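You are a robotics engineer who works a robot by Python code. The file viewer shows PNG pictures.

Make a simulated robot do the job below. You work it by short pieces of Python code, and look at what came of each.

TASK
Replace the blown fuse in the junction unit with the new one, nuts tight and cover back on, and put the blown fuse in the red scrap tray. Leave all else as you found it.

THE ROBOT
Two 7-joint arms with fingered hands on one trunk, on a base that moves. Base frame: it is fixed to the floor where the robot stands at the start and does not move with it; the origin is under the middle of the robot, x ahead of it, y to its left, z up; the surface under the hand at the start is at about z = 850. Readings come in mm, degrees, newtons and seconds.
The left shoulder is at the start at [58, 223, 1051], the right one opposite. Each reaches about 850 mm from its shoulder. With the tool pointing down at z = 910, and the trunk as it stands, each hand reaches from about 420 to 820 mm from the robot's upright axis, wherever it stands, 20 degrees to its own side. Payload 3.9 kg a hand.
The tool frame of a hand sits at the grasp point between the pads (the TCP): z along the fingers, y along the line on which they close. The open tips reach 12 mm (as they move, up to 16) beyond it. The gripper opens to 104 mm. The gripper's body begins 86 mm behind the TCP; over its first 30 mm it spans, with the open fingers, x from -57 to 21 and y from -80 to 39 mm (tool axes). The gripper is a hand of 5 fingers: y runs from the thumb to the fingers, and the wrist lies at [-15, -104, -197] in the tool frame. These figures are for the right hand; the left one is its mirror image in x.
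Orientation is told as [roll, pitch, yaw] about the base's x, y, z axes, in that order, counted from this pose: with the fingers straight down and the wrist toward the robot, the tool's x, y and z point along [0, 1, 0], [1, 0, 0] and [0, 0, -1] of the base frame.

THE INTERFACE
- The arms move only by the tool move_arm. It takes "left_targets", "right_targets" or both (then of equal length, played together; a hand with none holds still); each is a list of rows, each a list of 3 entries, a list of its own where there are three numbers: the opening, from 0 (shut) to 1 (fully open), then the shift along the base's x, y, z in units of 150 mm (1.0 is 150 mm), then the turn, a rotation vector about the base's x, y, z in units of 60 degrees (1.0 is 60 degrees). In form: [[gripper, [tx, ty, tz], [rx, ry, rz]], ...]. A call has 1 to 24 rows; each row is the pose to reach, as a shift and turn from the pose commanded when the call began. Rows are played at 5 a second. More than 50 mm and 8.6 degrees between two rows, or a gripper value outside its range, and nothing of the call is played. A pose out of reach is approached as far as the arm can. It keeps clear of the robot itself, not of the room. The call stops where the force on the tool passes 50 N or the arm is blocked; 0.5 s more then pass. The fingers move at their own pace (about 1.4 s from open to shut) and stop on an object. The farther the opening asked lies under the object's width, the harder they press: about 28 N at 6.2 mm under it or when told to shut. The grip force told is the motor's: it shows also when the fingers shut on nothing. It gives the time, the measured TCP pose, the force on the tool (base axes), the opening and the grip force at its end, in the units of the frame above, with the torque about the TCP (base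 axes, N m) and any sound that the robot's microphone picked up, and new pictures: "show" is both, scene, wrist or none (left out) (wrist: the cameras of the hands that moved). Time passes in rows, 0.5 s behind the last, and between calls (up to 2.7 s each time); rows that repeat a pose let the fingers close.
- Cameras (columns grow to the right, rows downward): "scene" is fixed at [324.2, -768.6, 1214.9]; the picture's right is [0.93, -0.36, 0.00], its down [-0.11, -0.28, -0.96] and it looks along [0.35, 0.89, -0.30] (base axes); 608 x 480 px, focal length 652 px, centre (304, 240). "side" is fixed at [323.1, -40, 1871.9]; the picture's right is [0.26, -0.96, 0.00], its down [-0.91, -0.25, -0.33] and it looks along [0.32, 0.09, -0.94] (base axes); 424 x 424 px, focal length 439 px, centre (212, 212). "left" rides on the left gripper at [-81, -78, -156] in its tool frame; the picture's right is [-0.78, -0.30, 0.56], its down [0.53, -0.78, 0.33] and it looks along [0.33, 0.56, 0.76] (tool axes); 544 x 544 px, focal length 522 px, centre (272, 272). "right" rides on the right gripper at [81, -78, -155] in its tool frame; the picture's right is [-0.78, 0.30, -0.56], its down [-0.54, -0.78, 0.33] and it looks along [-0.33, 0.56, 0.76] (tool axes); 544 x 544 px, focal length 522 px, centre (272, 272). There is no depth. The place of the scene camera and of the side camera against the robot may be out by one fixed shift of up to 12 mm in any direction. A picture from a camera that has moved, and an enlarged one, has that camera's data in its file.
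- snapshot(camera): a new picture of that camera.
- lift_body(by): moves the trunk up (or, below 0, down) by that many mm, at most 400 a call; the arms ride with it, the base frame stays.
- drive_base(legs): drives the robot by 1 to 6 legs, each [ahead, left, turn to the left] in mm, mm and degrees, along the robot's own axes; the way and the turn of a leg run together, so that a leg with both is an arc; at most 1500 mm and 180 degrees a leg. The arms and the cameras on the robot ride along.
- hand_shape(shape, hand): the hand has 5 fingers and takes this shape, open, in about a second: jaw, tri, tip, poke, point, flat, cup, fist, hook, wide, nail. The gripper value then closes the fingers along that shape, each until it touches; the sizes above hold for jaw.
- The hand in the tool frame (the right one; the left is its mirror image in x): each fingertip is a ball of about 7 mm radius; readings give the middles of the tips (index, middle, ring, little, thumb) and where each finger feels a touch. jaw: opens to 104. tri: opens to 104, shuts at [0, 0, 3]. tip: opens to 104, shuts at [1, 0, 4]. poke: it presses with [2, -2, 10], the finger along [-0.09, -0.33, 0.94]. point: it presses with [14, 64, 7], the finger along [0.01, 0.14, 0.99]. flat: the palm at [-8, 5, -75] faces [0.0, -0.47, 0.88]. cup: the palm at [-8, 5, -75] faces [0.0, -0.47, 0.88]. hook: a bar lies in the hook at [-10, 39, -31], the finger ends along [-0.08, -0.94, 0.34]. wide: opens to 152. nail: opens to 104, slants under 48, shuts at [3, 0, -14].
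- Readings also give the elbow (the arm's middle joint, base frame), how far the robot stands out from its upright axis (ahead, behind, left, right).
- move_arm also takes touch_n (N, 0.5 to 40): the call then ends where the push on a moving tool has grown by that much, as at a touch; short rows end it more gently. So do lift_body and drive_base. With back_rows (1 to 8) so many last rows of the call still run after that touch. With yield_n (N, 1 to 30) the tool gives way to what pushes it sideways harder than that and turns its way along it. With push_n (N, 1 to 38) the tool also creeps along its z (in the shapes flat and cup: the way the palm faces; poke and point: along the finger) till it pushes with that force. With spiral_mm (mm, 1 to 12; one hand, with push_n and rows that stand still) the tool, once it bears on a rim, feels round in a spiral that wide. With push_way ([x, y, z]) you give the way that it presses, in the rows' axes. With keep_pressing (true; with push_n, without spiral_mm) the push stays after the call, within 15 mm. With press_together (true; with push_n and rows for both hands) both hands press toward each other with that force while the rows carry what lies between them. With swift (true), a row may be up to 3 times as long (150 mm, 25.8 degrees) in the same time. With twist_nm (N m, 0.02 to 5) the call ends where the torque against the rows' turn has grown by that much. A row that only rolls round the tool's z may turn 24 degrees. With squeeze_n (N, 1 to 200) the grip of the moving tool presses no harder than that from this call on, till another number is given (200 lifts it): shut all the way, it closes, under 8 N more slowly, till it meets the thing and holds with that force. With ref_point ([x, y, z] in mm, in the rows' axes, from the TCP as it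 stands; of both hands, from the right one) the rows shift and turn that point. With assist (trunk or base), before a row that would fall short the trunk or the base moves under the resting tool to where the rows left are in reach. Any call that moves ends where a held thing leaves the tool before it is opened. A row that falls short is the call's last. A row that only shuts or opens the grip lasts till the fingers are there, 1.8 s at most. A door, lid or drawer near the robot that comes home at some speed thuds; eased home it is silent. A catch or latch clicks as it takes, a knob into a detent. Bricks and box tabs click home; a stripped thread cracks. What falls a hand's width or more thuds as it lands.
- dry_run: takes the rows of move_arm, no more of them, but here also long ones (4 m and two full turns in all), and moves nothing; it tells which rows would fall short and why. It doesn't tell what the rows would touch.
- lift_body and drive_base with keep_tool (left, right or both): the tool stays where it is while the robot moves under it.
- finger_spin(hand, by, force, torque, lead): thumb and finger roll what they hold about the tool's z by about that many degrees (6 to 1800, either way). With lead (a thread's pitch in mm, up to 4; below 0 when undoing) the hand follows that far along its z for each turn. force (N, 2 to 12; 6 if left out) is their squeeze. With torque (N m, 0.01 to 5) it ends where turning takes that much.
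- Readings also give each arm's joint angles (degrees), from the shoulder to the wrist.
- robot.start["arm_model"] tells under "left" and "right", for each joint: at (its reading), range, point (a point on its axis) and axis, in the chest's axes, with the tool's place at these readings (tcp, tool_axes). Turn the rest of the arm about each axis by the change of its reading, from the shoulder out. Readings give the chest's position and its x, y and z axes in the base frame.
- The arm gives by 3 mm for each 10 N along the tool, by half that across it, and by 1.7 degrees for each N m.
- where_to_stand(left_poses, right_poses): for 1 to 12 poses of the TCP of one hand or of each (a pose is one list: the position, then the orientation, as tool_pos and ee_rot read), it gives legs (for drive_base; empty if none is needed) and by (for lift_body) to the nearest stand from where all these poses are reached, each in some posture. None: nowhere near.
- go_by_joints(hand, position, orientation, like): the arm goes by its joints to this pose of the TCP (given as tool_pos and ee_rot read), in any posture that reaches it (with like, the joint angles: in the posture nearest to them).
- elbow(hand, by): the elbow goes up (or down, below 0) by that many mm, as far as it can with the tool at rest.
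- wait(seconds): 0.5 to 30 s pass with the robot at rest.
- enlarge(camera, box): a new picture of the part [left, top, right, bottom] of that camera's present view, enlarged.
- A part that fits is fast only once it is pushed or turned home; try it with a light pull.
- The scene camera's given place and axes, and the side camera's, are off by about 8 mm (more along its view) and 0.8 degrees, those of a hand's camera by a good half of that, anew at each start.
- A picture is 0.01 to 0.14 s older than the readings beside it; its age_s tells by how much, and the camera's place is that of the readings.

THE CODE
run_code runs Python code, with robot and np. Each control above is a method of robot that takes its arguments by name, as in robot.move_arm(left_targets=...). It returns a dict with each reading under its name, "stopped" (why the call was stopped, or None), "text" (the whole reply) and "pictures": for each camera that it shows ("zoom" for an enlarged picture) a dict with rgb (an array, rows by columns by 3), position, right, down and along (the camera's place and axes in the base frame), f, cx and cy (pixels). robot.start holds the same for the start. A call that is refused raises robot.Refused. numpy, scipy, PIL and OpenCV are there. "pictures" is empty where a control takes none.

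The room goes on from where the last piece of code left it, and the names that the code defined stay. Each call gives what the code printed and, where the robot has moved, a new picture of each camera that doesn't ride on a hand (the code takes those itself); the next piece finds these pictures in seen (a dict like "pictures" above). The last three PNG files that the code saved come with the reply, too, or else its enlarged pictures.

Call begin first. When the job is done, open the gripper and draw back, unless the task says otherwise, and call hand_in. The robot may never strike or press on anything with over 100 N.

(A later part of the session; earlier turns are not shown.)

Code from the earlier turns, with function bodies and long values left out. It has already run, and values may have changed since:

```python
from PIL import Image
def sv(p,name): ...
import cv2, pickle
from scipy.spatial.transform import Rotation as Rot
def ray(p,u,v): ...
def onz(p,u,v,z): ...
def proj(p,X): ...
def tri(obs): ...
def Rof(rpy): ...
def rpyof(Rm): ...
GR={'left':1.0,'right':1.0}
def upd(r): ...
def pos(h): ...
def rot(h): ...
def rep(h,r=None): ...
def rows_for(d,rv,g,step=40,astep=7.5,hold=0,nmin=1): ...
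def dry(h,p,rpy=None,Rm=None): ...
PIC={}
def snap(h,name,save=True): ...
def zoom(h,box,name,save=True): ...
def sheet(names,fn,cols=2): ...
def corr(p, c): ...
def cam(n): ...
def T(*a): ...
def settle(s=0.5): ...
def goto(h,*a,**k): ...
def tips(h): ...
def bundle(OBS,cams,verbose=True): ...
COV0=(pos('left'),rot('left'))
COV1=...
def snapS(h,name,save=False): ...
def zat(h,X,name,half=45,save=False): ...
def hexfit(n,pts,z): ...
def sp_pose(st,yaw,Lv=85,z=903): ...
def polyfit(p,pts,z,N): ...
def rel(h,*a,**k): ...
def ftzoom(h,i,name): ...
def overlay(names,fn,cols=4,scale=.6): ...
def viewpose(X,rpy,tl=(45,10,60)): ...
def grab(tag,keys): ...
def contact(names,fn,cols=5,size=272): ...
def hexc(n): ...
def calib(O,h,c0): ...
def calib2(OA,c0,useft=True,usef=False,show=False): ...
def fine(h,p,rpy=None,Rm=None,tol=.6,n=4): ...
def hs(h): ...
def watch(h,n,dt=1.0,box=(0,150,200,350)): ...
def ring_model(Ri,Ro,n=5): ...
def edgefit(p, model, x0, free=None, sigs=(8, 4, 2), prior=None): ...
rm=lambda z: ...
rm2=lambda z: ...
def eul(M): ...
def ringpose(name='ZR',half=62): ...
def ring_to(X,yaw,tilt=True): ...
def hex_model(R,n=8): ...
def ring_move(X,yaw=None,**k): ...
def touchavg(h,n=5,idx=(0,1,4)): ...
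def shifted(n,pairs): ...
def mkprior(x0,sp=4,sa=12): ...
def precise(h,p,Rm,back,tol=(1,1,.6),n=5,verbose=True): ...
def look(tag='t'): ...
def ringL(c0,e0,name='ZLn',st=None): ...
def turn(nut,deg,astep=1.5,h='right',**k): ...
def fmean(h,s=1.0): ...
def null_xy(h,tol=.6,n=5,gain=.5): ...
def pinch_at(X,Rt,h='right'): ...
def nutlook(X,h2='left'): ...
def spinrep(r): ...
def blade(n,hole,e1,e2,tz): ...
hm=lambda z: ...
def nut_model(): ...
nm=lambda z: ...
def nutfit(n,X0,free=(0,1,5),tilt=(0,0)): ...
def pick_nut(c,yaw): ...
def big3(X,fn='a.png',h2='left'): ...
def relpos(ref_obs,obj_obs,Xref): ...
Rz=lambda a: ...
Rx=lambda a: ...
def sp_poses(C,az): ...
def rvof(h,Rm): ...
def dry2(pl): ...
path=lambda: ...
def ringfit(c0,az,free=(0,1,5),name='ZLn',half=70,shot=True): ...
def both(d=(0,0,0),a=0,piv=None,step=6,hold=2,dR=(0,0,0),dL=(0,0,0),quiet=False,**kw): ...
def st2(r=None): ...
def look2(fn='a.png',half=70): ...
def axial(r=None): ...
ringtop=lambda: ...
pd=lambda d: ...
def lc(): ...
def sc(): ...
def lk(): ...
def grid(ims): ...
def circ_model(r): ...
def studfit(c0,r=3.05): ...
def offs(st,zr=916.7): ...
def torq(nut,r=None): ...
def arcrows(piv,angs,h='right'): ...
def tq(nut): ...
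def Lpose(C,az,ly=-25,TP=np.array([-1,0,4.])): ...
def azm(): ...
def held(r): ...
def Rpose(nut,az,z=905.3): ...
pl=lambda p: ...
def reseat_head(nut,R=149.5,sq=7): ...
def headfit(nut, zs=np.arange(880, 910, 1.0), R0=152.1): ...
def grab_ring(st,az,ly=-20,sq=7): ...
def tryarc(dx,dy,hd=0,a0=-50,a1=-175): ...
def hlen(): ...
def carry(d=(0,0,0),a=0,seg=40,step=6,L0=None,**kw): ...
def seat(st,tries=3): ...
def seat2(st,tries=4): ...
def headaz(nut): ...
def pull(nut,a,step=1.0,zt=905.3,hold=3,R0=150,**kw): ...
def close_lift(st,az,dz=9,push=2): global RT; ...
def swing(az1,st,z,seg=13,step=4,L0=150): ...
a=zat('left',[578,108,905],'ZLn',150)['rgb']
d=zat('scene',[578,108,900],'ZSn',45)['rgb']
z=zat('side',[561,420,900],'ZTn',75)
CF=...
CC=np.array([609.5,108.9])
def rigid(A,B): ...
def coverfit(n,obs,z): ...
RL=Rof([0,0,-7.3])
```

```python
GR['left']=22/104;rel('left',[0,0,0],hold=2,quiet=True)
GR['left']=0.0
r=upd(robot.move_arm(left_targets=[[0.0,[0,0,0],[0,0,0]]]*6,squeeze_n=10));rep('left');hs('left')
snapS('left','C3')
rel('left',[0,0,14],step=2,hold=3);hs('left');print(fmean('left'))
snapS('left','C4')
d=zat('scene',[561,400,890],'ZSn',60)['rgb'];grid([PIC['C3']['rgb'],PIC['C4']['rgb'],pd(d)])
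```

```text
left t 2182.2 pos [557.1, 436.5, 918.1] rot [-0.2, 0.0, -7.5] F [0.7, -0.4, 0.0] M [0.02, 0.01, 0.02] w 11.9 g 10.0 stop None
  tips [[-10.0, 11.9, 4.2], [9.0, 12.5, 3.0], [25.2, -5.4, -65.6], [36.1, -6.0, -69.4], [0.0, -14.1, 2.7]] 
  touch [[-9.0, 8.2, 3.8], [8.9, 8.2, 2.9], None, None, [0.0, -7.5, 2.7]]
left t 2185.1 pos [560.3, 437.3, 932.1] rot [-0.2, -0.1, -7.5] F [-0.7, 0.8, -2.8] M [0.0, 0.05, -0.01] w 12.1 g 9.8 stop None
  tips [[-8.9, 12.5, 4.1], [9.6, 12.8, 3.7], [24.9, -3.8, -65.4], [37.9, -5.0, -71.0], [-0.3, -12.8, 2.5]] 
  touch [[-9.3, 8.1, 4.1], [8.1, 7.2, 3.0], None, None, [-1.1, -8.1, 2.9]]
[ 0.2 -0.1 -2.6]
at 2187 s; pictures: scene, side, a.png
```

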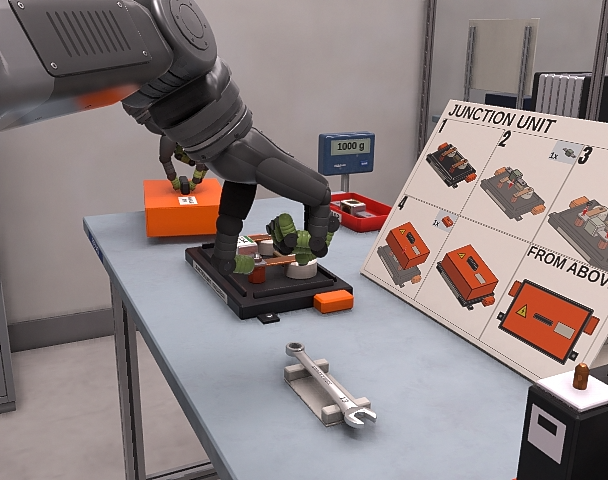

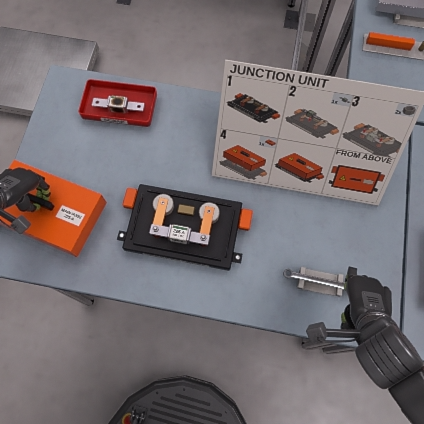

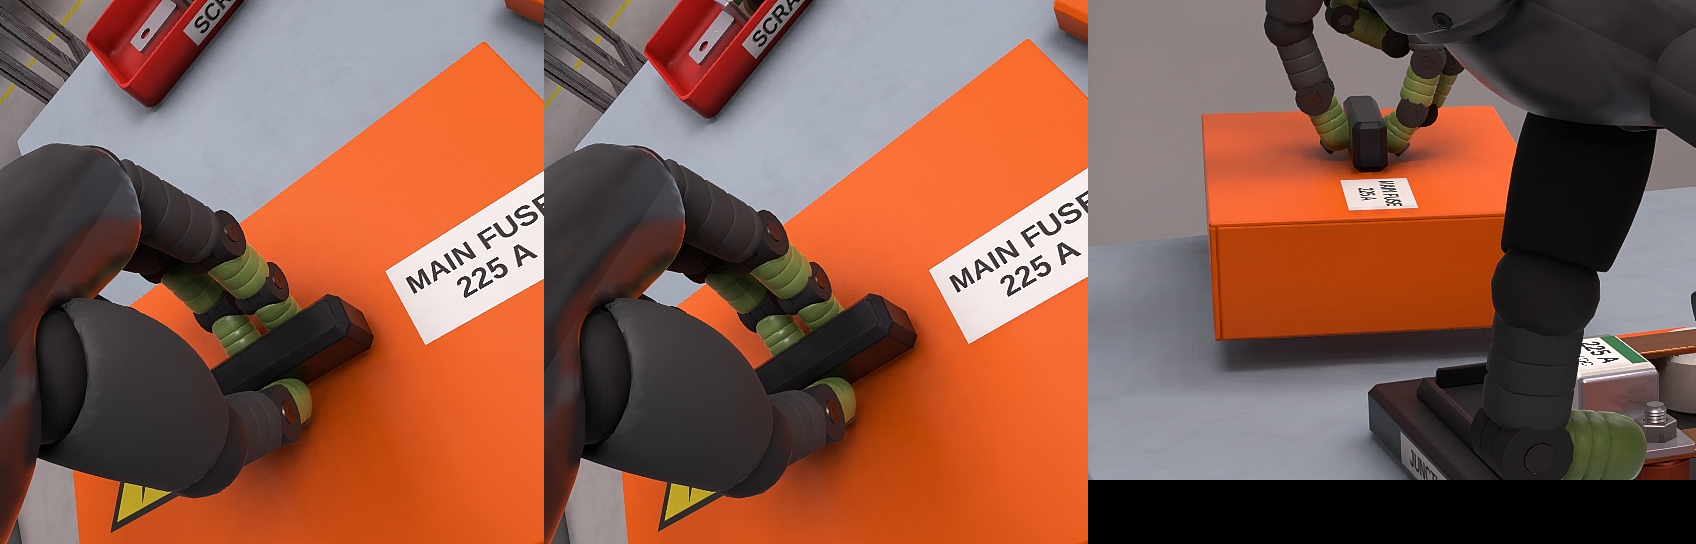

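```python
goto('right',[330,-380,960],Rm=Rof([0,0,-20]),step=25,astep=5,hold=1)
rel('left',[0,0,75],step=8,hold=0)
goto('left',[608.5,110,1007],Rm=Rof([0,0,3.8]),step=14,astep=1,hold=2);hs('left')
snapS('left','C5')
d=zat('scene',[590,80,915],'ZSn',110)['rgb'];z=zat('side',[609,109,950],'ZTn',85)['rgb'];grid([PIC['C5']['rgb'],pd(d),np.pad(z,((0,120),(0,0),(0,0)))])
```

```text
right t 2189.8 pos [331.5, -380.4, 960.0] rot [0.3, 0.2, -19.8] F [-0.1, 0.0, 0.2] M [-0.01, 0.01, 0.01] w 41.0 g 0.1 stop None
left t 2192.3 pos [558.2, 437.0, 1006.9] rot [-0.2, -0.1, -7.5] F [-0.2, -0.2, -2.1] M [0.02, 0.0, -0.02] w 12.7 g 10.1 stop None
left t 2200.0 pos [607.5, 110.3, 1007.8] rot [0.0, 0.2, 3.7] F [0.1, -0.2, -2.5] M [-0.02, 0.01, 0.02] w 10.6 g 9.9 stop None
  tips [[-9.4, 13.0, 5.6], [9.6, 12.8, 3.7], [24.9, -3.8, -65.4], [37.9, -5.0, -71.0], [-0.7, -12.5, 2.6]] 
  touch [[-8.3, 8.5, 3.7], [8.7, 8.1, 3.6], None, None, [-1.9, -7.7, 2.9]]
at 2201 s; pictures: scene, side, a.png
```

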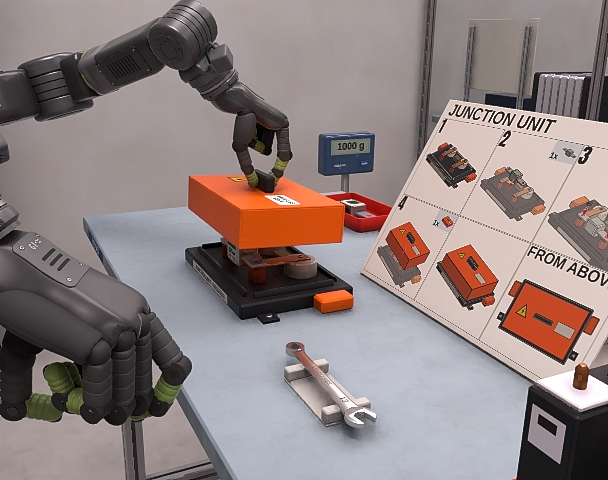

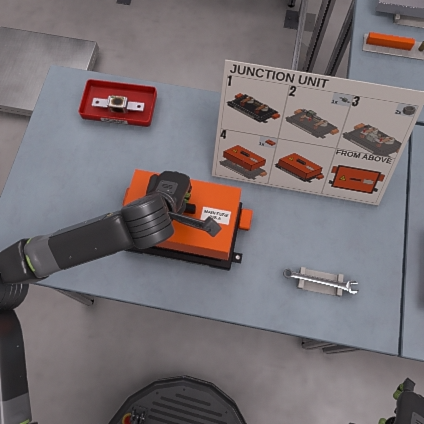

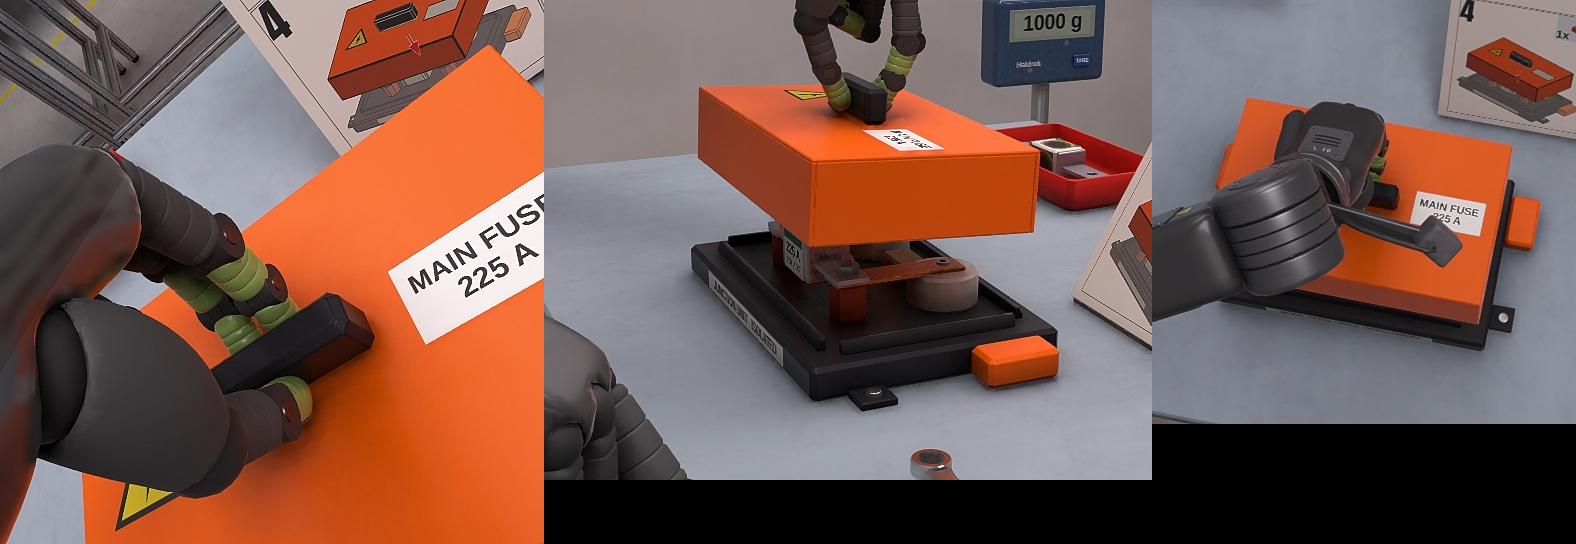

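```python
from scipy.optimize import least_squares
W2,L2,HC=74.0,119.5,52.5
BX={'NL':(-W2,L2,0),'NR':(-W2,-L2,0),'FR':(W2,-L2,0),'FL':(W2,L2,0)}
BX.update({'b'+k:(v[0],v[1],-HC) for k,v in list(BX.items())})
def boxfit(obs,x0=(609,109,990,0,0,3.7),dims=False):
    def res(x):
        Rm=Rot.from_euler('xyz',x[3:6],degrees=True).as_matrix();o=[];s=np.array([1,1,1.]) if not dims else x[6:9]
        for n,d in obs.items():
            p=cam(n)
            for k,uv in d.items():
                X=x[:3]+Rm@(np.array(BX[k])*s);o+=list((proj(p,X)-uv)*np.linalg.norm(X-p['position'])/p['f'])
        return np.array(o)
    r=least_squares(res,np.array(list(x0)+([1,1,1] if dims else []),float));print(np.round(r.x,2).tolist(),'rms mm',round(np.sqrt((r.fun**2).mean()),2));return r.x
obs={'ZSn':dict(NL=(154,87),NR=(267,161),FR=(492,153),bNR=(265,246),bFR=(489,233),bNL=(155,159)),'ZTn':dict(FL=(94,98),FR=(359,144),NR=(331,302),bNR=(327,320))}
x=boxfit(obs);x=boxfit(obs,dims=True)
print([k for k,v in PIC.items() if v.get('h') in('scene','side',None)][:60])
s0=robot.start['pictures'];print(list(s0))
a=cv2.resize(s0['scene']['rgb'][170:340,170:370],None,fx=4,fy=4,interpolation=cv2.INTER_CUBIC);b=cv2.resize(s0['side']['rgb'][140:310,100:270],None,fx=4,fy=4,interpolation=cv2.INTER_CUBIC)
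grid([a,b])
```

```text
[607.43, 111.08, 991.54, -0.5, 4.18, 4.02] rms mm 1.35
[607.34, 111.04, 991.33, -0.48, 4.13, 4.01, 1.0, 1.0, 0.99] rms mm 1.33
['b', 'c', 'S0', 'C0', 'Z7', 't', 'a', 'ZSn', 'S1', 'ZSa', 'ZSb', 'ZTn']
['scene', 'right', 'left', 'side']
at 2201 s; pictures: a.png
```

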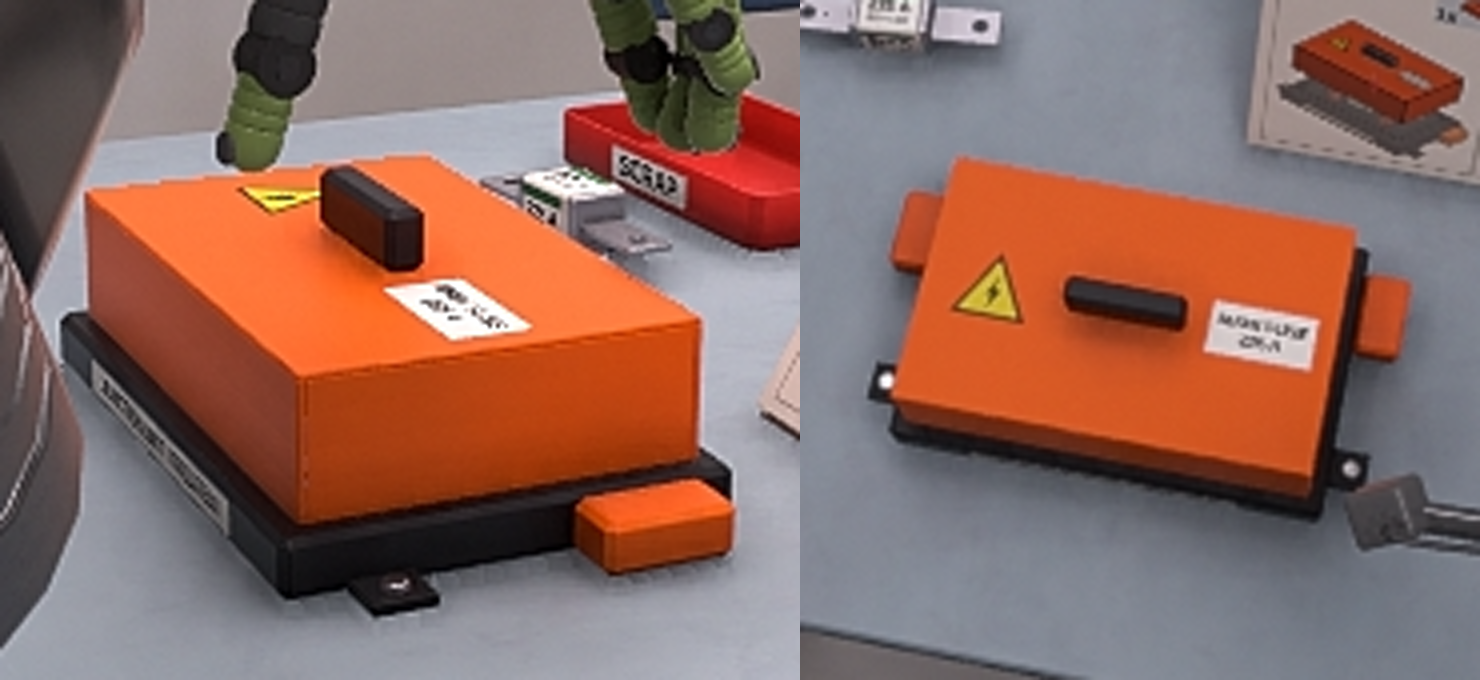

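```python
for n in('scene','side'):
    p=dict(s0[n]);p['h']=n;p['settled']=True;PIC['st_'+n]=p
sc_={k:(u/4+170,v/4+170) for k,(u,v) in dict(NL=(87,190),NR=(301,377),FR=(700,320),FL=(430,156),bNL=(88,318),bNR=(300,524),bFR=(697,457)).items()}
sd_={k:(u/4+100,v/4+140) for k,(u,v) in dict(FL=(159,157),FR=(555,229),NR=(514,474),NL=(94,398),bNR=(508,497)).items()}
xs=boxfit({'st_scene':sc_,'st_side':sd_},x0=(609,109,924,0,0,3.7))
xs2=boxfit({'st_scene':{k:sc_[k] for k in obs['ZSn']},'st_side':{k:sd_[k] for k in obs['ZTn']}},x0=(609,109,924,0,0,3.7))
x=boxfit(obs)
def cover_move(x,xt,dz,**kw):
    Ra=Rot.from_euler('xyz',x[3:6],degrees=True);Rb=Rot.from_euler('xyz',xt[3:6],degrees=True)
    rv=np.degrees((Rb*Ra.inv()).as_rotvec());d=xt[:3]+[0,0,dz]-x[:3];print('move',np.round(d,1),np.round(rv,2))
    return rel('left',d,rv,ref_point=list(x[:3]-pos('left')),hold=2,**kw)
cover_move(x,xs2,24,step=4,astep=.5,touch_n=3);hs('left');settle(1)
d=zat('scene',[590,80,900],'ZSn',92)['rgb'];z=zat('side',[609,109,930],'ZTn',70)['rgb'];grid([pd(d),np.pad(z,((0,120),(0,0),(0,0)))])
```

```text
[609.23, 110.9, 926.14, 0.46, 0.77, 4.37] rms mm 1.0
[609.2, 111.17, 926.17, 0.5, 0.73, 4.38] rms mm 1.04
[607.43, 111.08, 991.54, -0.5, 4.18, 4.02] rms mm 1.35
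move [  1.8   0.1 -41.4] [ 1.2 -3.4  0.3]
left t 2203.5 pos [608.1, 108.7, 965.9] rot [1.3, -3.1, 4.0] F [0.3, -0.7, -3.0] M [0.0, -0.02, -0.04] w 10.5 g 9.9 stop None
  tips [[-9.4, 13.0, 5.6], [9.6, 12.8, 3.7], [24.9, -3.8, -65.4], [37.9, -5.0, -71.0], [-1.2, -14.1, 2.5]] 
  touch [[-8.9, 8.6, 4.8], [9.1, 7.6, 4.1], None, None, [-1.1, -7.7, 3.0]]
at 2205 s; pictures: scene, side, a.png
```

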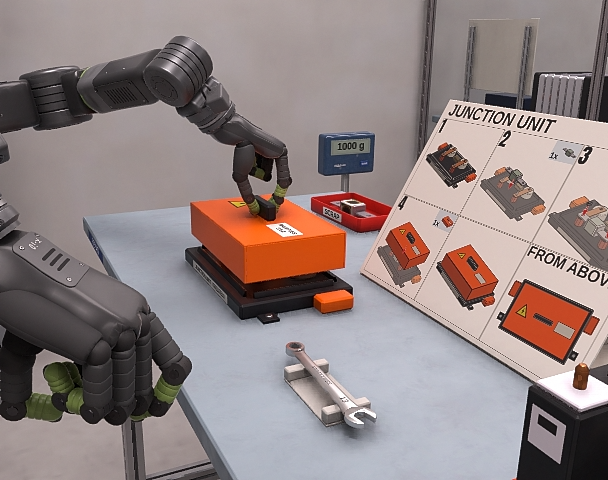

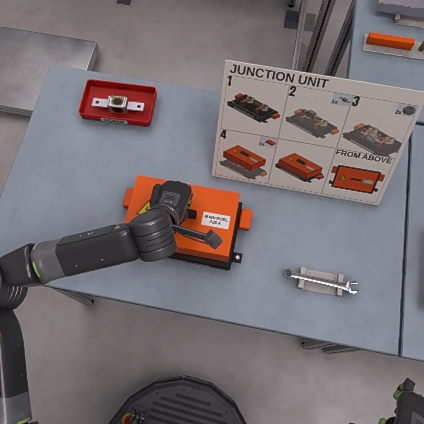

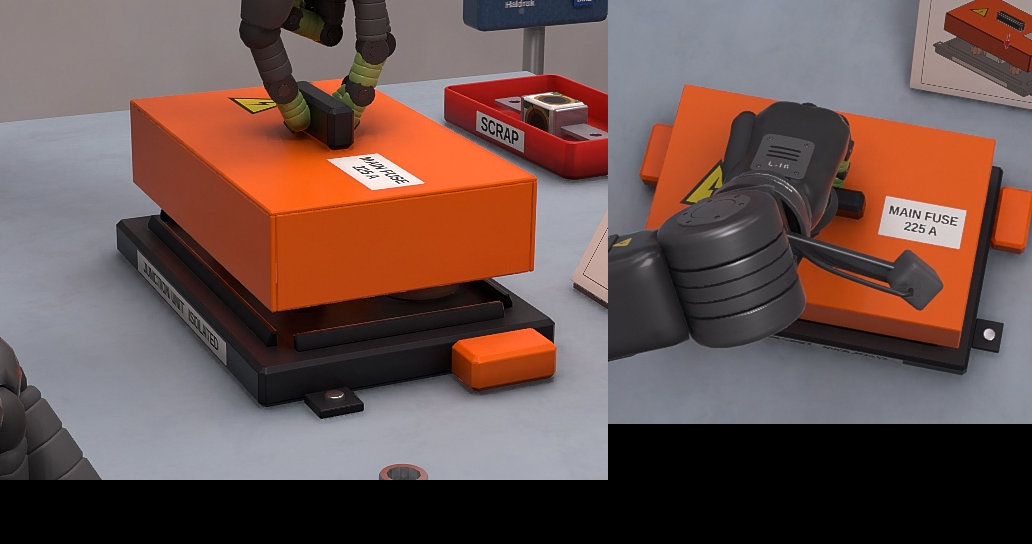

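```python
obs={'ZSn':dict(NL=(130,101),NR=(272,215),FR=(537,179),bNR=(273,312),bFR=(534,271),bNL=(133,183)),'ZTn':dict(FL=(76,85),FR=(387,139),NR=(354,330),bNR=(351,348))}
x=boxfit(obs,x0=(609,109,950,0,0,3.7))
cover_move(x,xs2,12,step=2,astep=.4,touch_n=2.5);hs('left');settle(1)
d=zat('scene',[590,80,900],'ZSn',92)['rgb'];z=zat('side',[609,109,930],'ZTn',70)['rgb'];grid([pd(d),np.pad(z,((0,120),(0,0),(0,0)))])
e=zat('scene',[560,-14,880],'ZSa',30)['rgb'];f=zat('scene',[675,-5,880],'ZSb',30)['rgb'];Image.fromarray(np.hstack([e,f])).save('b.png')
```

```text
[609.03, 110.83, 951.23, 0.81, 0.39, 4.69] rms mm 0.69
move [  0.2   0.3 -13.1] [-0.3  0.3 -0.3]
left t 2207.0 pos [609.2, 110.3, 952.9] rot [0.7, -2.8, 4.0] F [-0.6, 0.3, -2.6] M [0.0, 0.0, 0.01] w 10.6 g 9.9 stop None
  tips [[-9.0, 12.7, 3.5], [9.6, 12.8, 3.7], [24.9, -3.8, -65.4], [37.9, -5.0, -71.0], [0.2, -13.3, 3.0]] 
  touch [[-9.7, 7.1, 3.9], [9.1, 8.0, 4.3], None, None, [0.1, -9.0, 2.9]]
at 2208 s; pictures: scene, side, a.png, b.png
```

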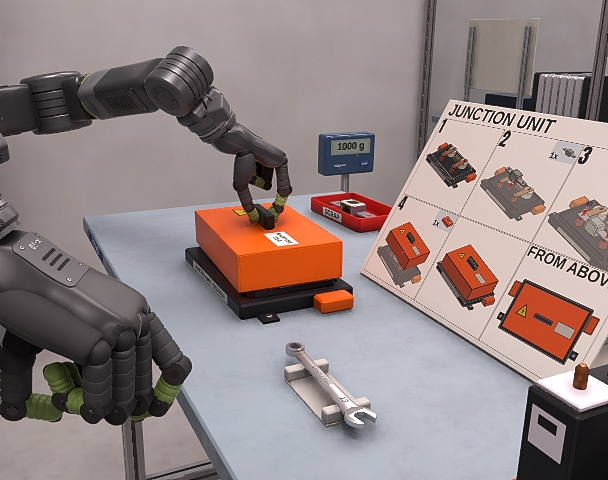

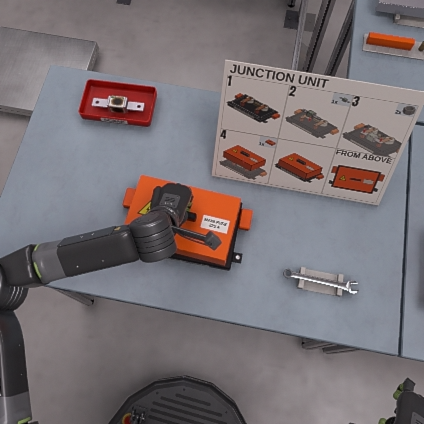

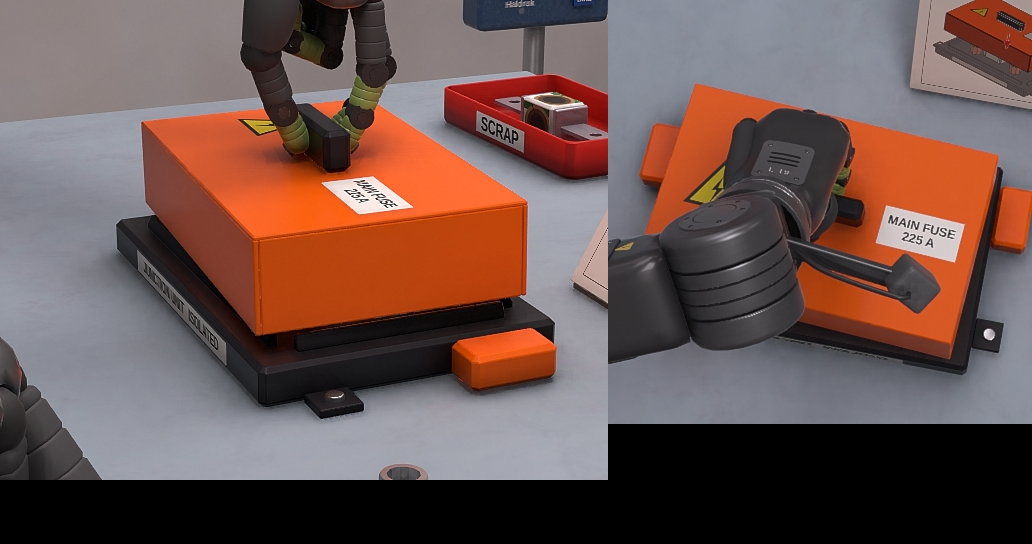

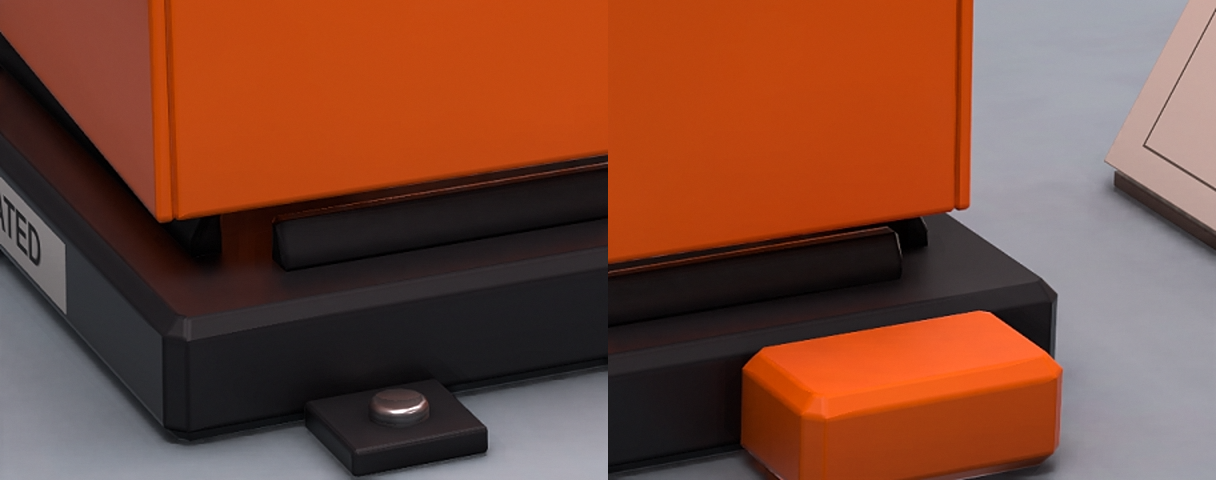

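```python
import inspect
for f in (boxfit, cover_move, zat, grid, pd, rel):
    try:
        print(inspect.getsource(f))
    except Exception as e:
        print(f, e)
r=robot.wait(seconds=0.5)
print(r['text'])
a=zat('scene',[590,80,900],'ZSn',92)
b=zat('side',[609,109,930],'ZTn',70)
print(type(a))
```

```text
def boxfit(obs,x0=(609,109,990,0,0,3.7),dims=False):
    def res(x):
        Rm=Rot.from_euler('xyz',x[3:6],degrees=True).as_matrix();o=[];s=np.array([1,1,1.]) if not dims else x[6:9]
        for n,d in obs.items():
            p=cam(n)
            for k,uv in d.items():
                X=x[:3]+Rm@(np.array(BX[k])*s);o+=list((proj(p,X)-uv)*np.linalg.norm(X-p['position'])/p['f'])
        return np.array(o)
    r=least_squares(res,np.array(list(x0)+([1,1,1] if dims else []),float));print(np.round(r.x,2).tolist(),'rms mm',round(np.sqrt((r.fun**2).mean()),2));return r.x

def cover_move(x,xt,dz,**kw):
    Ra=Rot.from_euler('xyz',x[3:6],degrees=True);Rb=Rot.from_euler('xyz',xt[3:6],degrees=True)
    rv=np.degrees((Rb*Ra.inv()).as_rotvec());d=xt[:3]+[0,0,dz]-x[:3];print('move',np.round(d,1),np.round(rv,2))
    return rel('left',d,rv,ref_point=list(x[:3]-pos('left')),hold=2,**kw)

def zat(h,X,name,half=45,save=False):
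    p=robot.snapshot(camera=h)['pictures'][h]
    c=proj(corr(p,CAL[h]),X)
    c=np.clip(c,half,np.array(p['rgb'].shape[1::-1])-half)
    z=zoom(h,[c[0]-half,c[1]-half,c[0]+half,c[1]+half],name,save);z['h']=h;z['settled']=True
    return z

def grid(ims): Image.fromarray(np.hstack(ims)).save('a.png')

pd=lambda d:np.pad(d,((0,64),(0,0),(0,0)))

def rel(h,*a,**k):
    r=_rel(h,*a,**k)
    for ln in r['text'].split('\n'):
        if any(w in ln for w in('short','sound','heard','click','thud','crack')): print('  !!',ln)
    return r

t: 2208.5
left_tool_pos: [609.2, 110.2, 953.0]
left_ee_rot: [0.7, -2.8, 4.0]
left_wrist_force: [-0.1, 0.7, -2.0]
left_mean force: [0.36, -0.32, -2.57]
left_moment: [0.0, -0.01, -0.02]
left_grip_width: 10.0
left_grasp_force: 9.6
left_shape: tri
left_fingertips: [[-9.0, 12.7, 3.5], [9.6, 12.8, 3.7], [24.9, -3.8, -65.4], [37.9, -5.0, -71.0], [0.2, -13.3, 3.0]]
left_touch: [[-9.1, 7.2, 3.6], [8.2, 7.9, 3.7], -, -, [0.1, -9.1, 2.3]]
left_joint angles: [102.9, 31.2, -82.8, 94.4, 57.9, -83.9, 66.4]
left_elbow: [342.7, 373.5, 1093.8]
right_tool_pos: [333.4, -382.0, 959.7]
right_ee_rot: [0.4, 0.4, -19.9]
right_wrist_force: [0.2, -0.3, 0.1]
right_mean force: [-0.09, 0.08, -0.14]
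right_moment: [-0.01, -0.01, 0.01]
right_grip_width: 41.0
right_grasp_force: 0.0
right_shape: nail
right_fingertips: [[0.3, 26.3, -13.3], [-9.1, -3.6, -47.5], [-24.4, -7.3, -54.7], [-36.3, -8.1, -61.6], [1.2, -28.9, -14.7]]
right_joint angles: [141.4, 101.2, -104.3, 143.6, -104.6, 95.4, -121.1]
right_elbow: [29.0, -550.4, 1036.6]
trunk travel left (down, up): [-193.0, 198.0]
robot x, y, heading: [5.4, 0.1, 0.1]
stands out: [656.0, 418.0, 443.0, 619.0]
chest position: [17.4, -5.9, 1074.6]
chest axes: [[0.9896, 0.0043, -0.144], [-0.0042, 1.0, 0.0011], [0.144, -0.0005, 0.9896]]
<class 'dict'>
at 2208 s; pictures: scene, side, 2704_zoom.png, 2706_zoom.png
```

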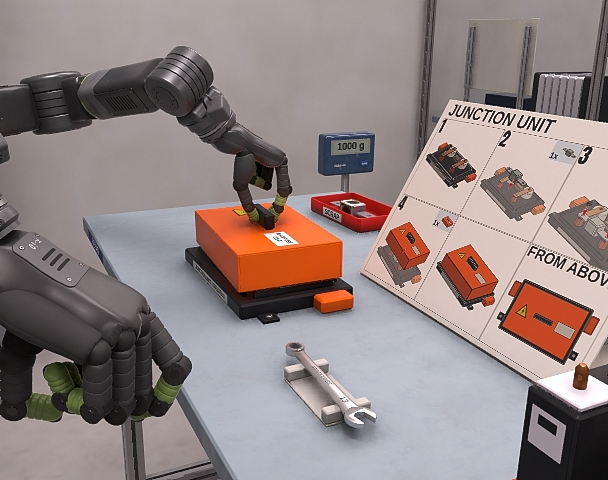

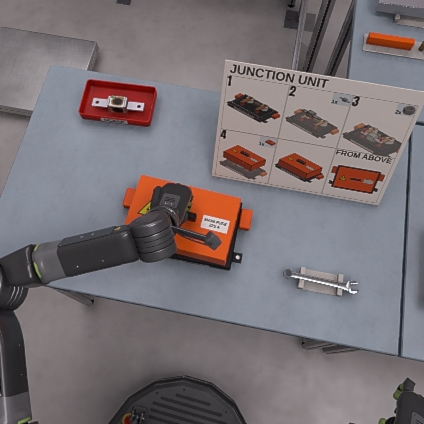

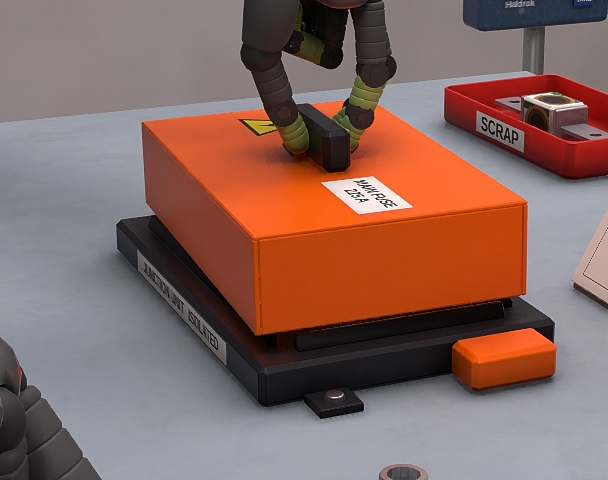

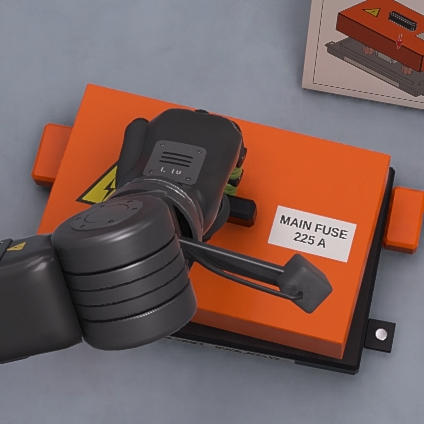

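```python
obs={'ZSn':dict(NL=(141,122),NR=(256,239),FR=(527,202),bNL=(146,201),bNR=(258,335),bFR=(525,293)),
'ZTn':dict(FL=(87,84),FR=(390,154),NR=(344,342),bNR=(341,358))}
x=boxfit(obs,x0=(609,109,938,0,0,3.7))
print(xs2, BX)
```

```text
[609.23, 111.73, 938.6, 0.38, -0.53, 1.05] rms mm 0.84
[609.2 111.2 926.2   0.5   0.7   4.4] {'NL': (-74.0, 119.5, 0), 'NR': (-74.0, -119.5, 0), 'FR': (74.0, -119.5, 0), 'FL': (74.0, 119.5, 0), 'bNL': (-74.0, 119.5, -52.5), 'bNR': (-74.0, -119.5, -52.5), 'bFR': (74.0, -119.5, -52.5), 'bFL': (74.0, 119.5, -52.5)}
at 2208 s; pictures: none, as the robot has not moved
```

```python
r=cover_move(x,xs2,12.5,step=2,astep=0.8)
a=zat('scene',[590,80,900],'ZSn',92)
b=zat('side',[609,109,930],'ZTn',70)
```

```text
move [-0.  -0.6  0.1] [0.1 1.3 3.3]
left t 2210.0 pos [609.3, 109.9, 951.4] rot [0.9, -1.8, 7.1] F [-0.1, -0.1, -2.1] M [-0.01, 0.02, -0.02] w 11.4 g 10.1 stop None
at 2210 s; pictures: scene, side, 2710_zoom.png, 2712_zoom.png
```

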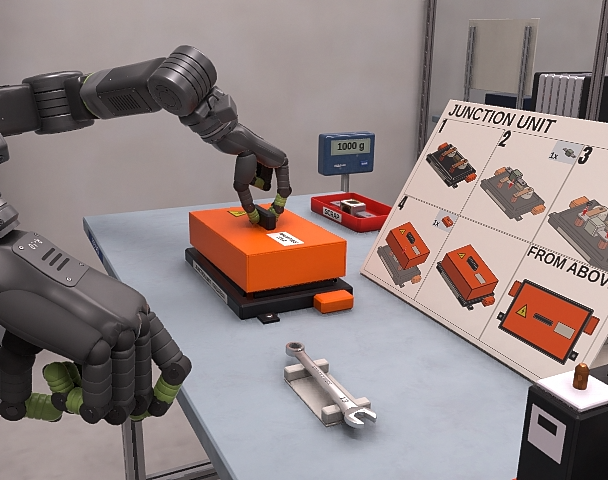

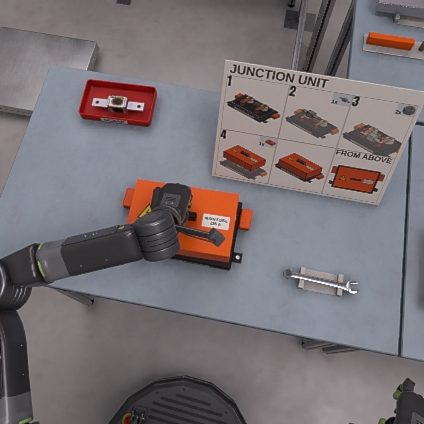

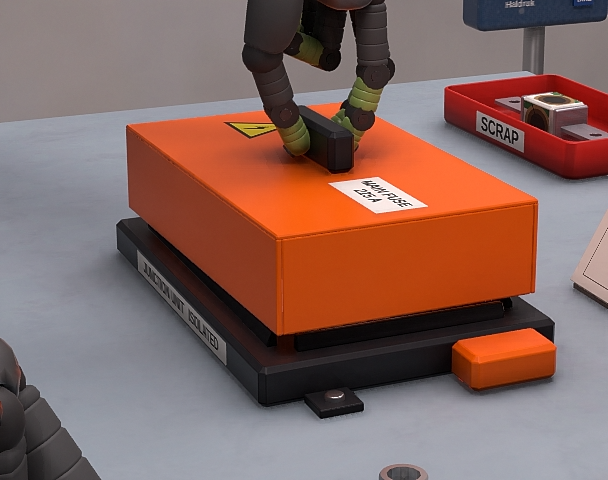

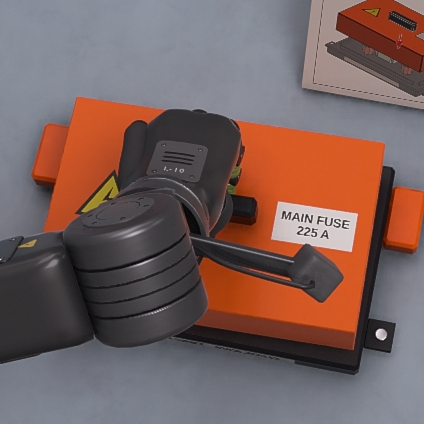

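```python
obs={'ZSn':dict(NL=(126,125),NR=(277,238),FR=(538,200),bNL=(129,207),bNR=(278,335),bFR=(535,292)),
'ZTn':dict(FL=(76,97),FR=(385,143),NR=(357,333),bNR=(353,350))}
x=boxfit(obs,x0=(609,109,938,0,0,3.7))
r=robot.wait(seconds=0.5);rep(r,'left') if False else print(r['left_grip_width'],r['left_fingertips'],r['left_touch'])
```

```text
[607.89, 110.48, 938.1, 0.24, 0.57, 5.94] rms mm 0.66
11.4 [[-9.0, 12.7, 3.5], [9.6, 12.8, 3.7], [24.9, -3.8, -65.4], [37.9, -5.0, -71.0], [0.2, -13.3, 3.0]] [[-9.6, 6.9, 3.8], [9.2, 7.4, 4.2], None, None, [-0.2, -8.9, 3.9]]
at 2211 s; pictures: scene, side
```

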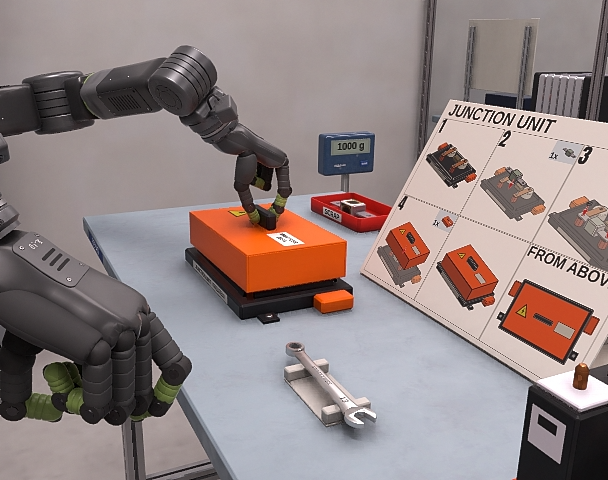

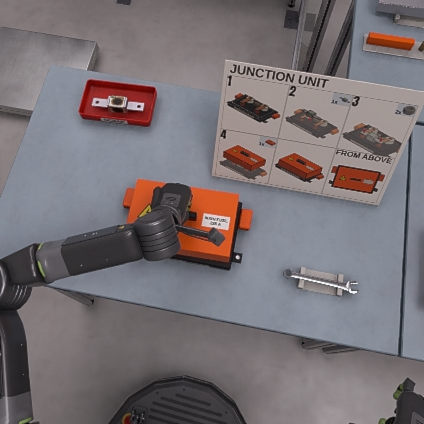

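```python
r=cover_move(x,xs2,11.5,step=1,astep=0.4)
a=zat('scene',[590,80,900],'ZSn',92)
b=zat('side',[609,109,930],'ZTn',70)
```

```text
move [ 1.3  0.7 -0.4] [ 0.2  0.2 -1.6]
left t 2212.2 pos [611.3, 109.9, 953.6] rot [1.3, -1.2, 5.7] F [0.3, 0.2, -2.0] M [0.0, -0.01, -0.02] w 11.4 g 9.8 stop None
at 2212 s; pictures: scene, side, 2718_zoom.png, 2720_zoom.png
```

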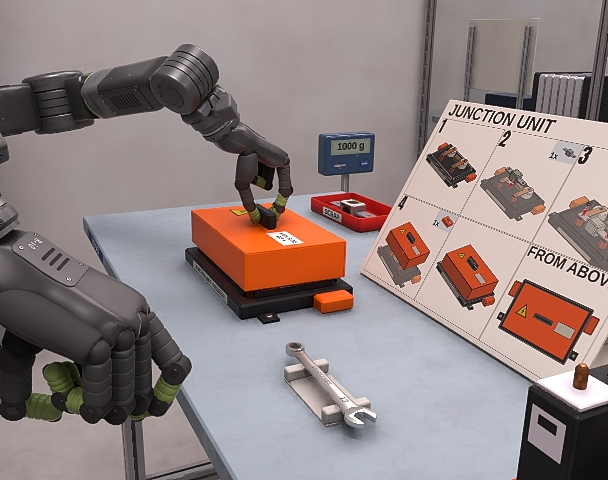

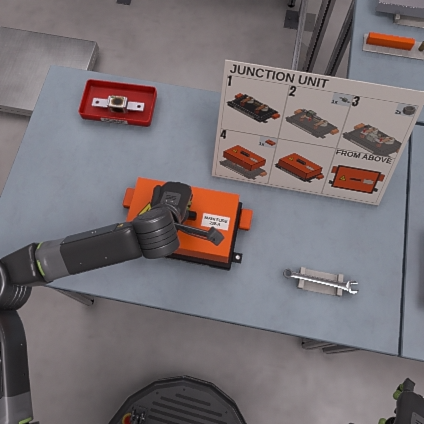

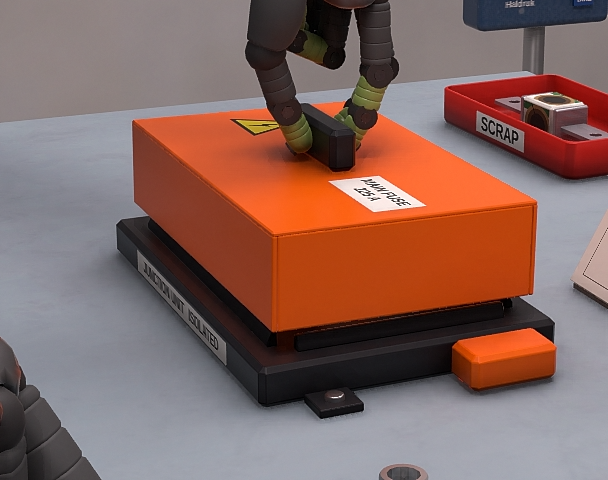

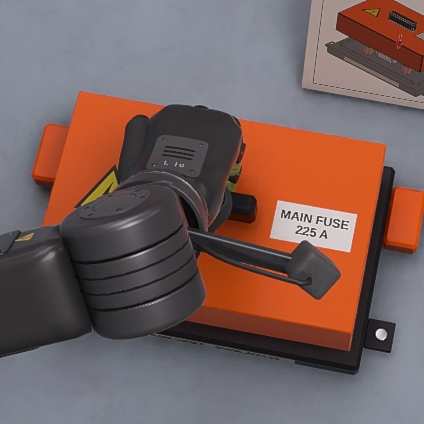

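```python
obs={'ZSn':dict(NL=(132,120),NR=(273,235),FR=(537,201),bNL=(134,202),bNR=(273,332),bFR=(533,293)),
'ZTn':dict(FL=(79,91),FR=(386,144),NR=(353,333),bNR=(349,350))}
x=boxfit(obs,x0=(609,109,938,0,0,3.7))
if np.abs(x[:2]-xs2[:2]).max()<1.6 and abs(x[5]-xs2[5])<0.7:
    r=rel('left',[0,0,-9],[0,0,0],step=1,touch_n=3,hold=2)
a=zat('scene',[590,80,900],'ZSn',92)
b=zat('side',[609,109,930],'ZTn',70)
```

```text
[609.77, 111.59, 938.94, 0.46, 1.01, 4.58] rms mm 0.76
left t 2214.6 pos [610.2, 109.9, 942.7] rot [1.3, -1.2, 5.7] F [0.3, -0.1, -2.5] M [-0.01, -0.02, -0.02] w 11.4 g 10.7 stop None
at 2215 s; pictures: scene, side, 2724_zoom.png, 2726_zoom.png
```

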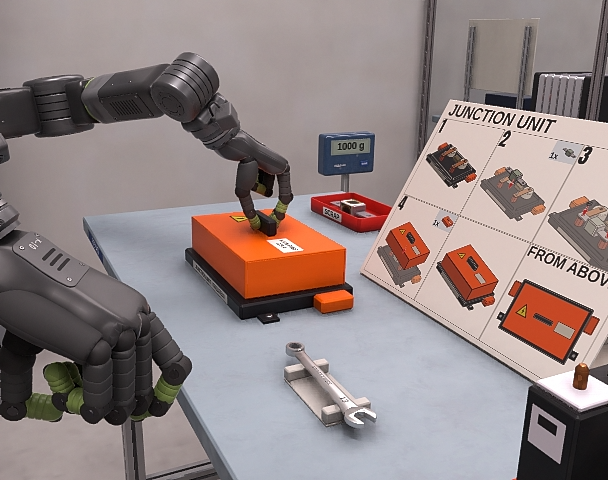

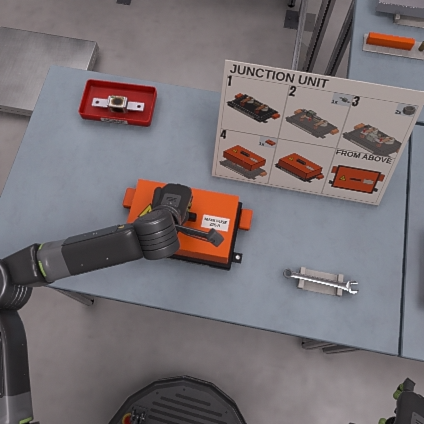

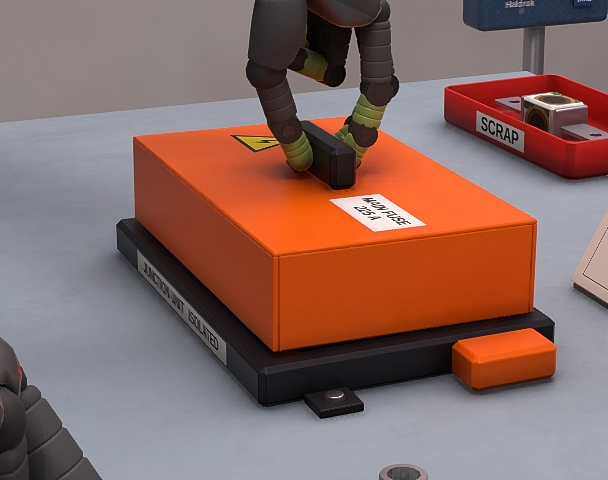

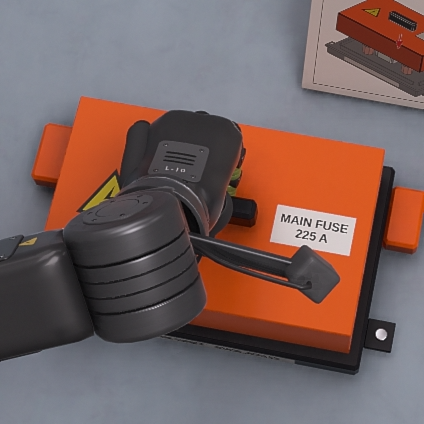

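```python
r=rel('left',[0,0,-7],[0,0,0],step=0.7,touch_n=8,hold=2)
r=robot.wait(seconds=1);print(r['left_tool_pos'],r['left_mean force'] if 'left_mean force' in r else r.keys(),r['left_moment'],r['left_touch'])
a=zat('scene',[590,80,900],'ZSn',92)
b=zat('side',[609,109,930],'ZTn',70)
```

```text
left t 2217.2 pos [611.1, 111.1, 940.3] rot [1.1, -1.6, 5.7] F [-0.1, -0.4, 4.2] M [-0.01, 0.04, 0.03] w 12.4 g 9.8 stop None
[611.1, 111.2, 940.3] [-1.04, -0.43, 4.2] [-0.04, -0.02, -0.01] [[-8.7, 7.0, 4.1], [9.0, 7.3, 2.8], None, None, [-0.2, -9.5, 3.8]]
at 2218 s; pictures: scene, side, 2731_zoom.png, 2733_zoom.png
```

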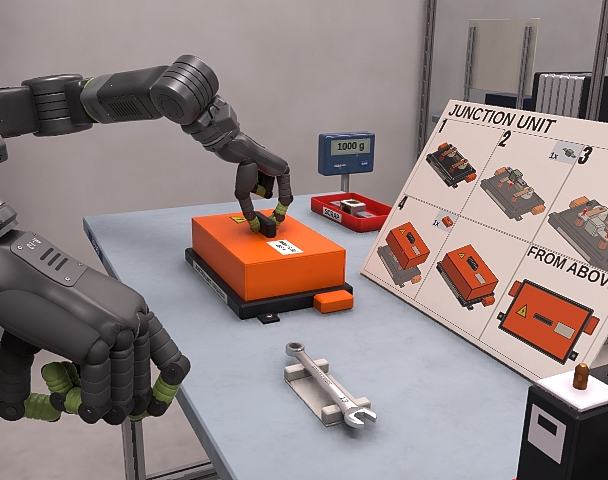

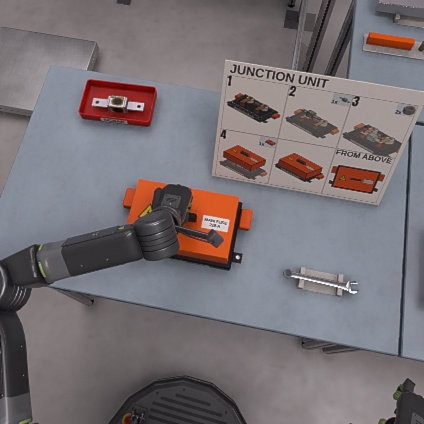

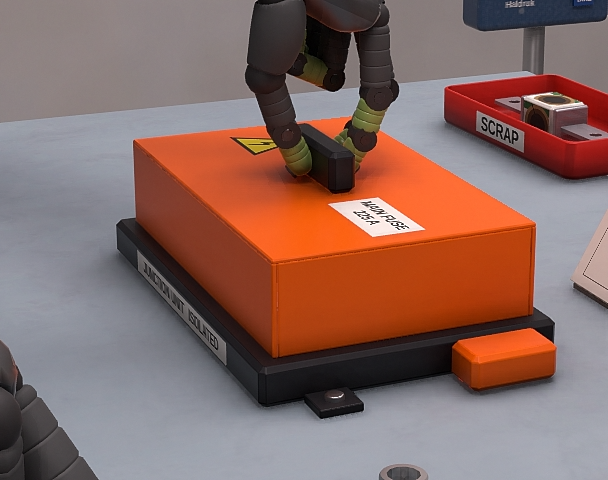

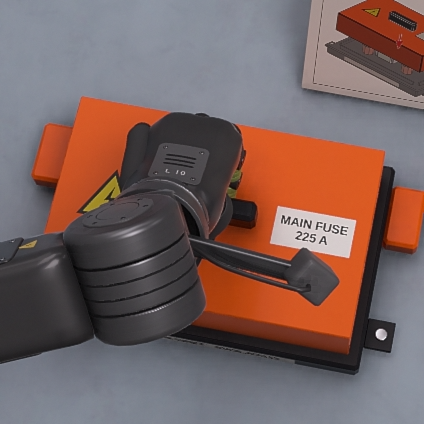

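```python
obs={'ZSn':dict(NL=(133,141),NR=(273,262),FR=(536,223),bNL=(136,221),bNR=(273,358),bFR=(533,314)),
'ZTn':dict(FL=(81,96),FR=(385,151),NR=(351,338),bNR=(348,354))}
x=boxfit(obs,x0=(609,109,930,0,0,3.7))
r=rel('left',[0,0,-4],[0,0,0],step=0.5,touch_n=8,hold=2)
r=robot.wait(seconds=1);print(r['left_tool_pos'],r['left_mean force'],r['left_moment'],r['left_touch'])
a=zat('scene',[590,80,900],'ZSn',92)
s0=robot.start['pictures']['scene'];print(s0['rgb'].shape)
```

```text
[609.59, 111.88, 926.37, 0.74, 0.23, 4.39] rms mm 0.76
left t 2220.6 pos [610.9, 111.2, 939.8] rot [1.1, -1.5, 5.8] F [-0.9, -0.1, 8.3] M [-0.02, 0.02, 0.01] w 12.5 g 9.8 stop None
[610.7, 111.2, 939.8] [-1.06, -0.22, 8.69] [-0.01, -0.01, 0.04] [[-8.8, 6.1, 3.0], [9.0, 8.2, 3.4], None, None, [-0.7, -9.1, 2.7]]
(480, 608, 3)
at 2222 s; pictures: scene, side, 2738_zoom.png
```

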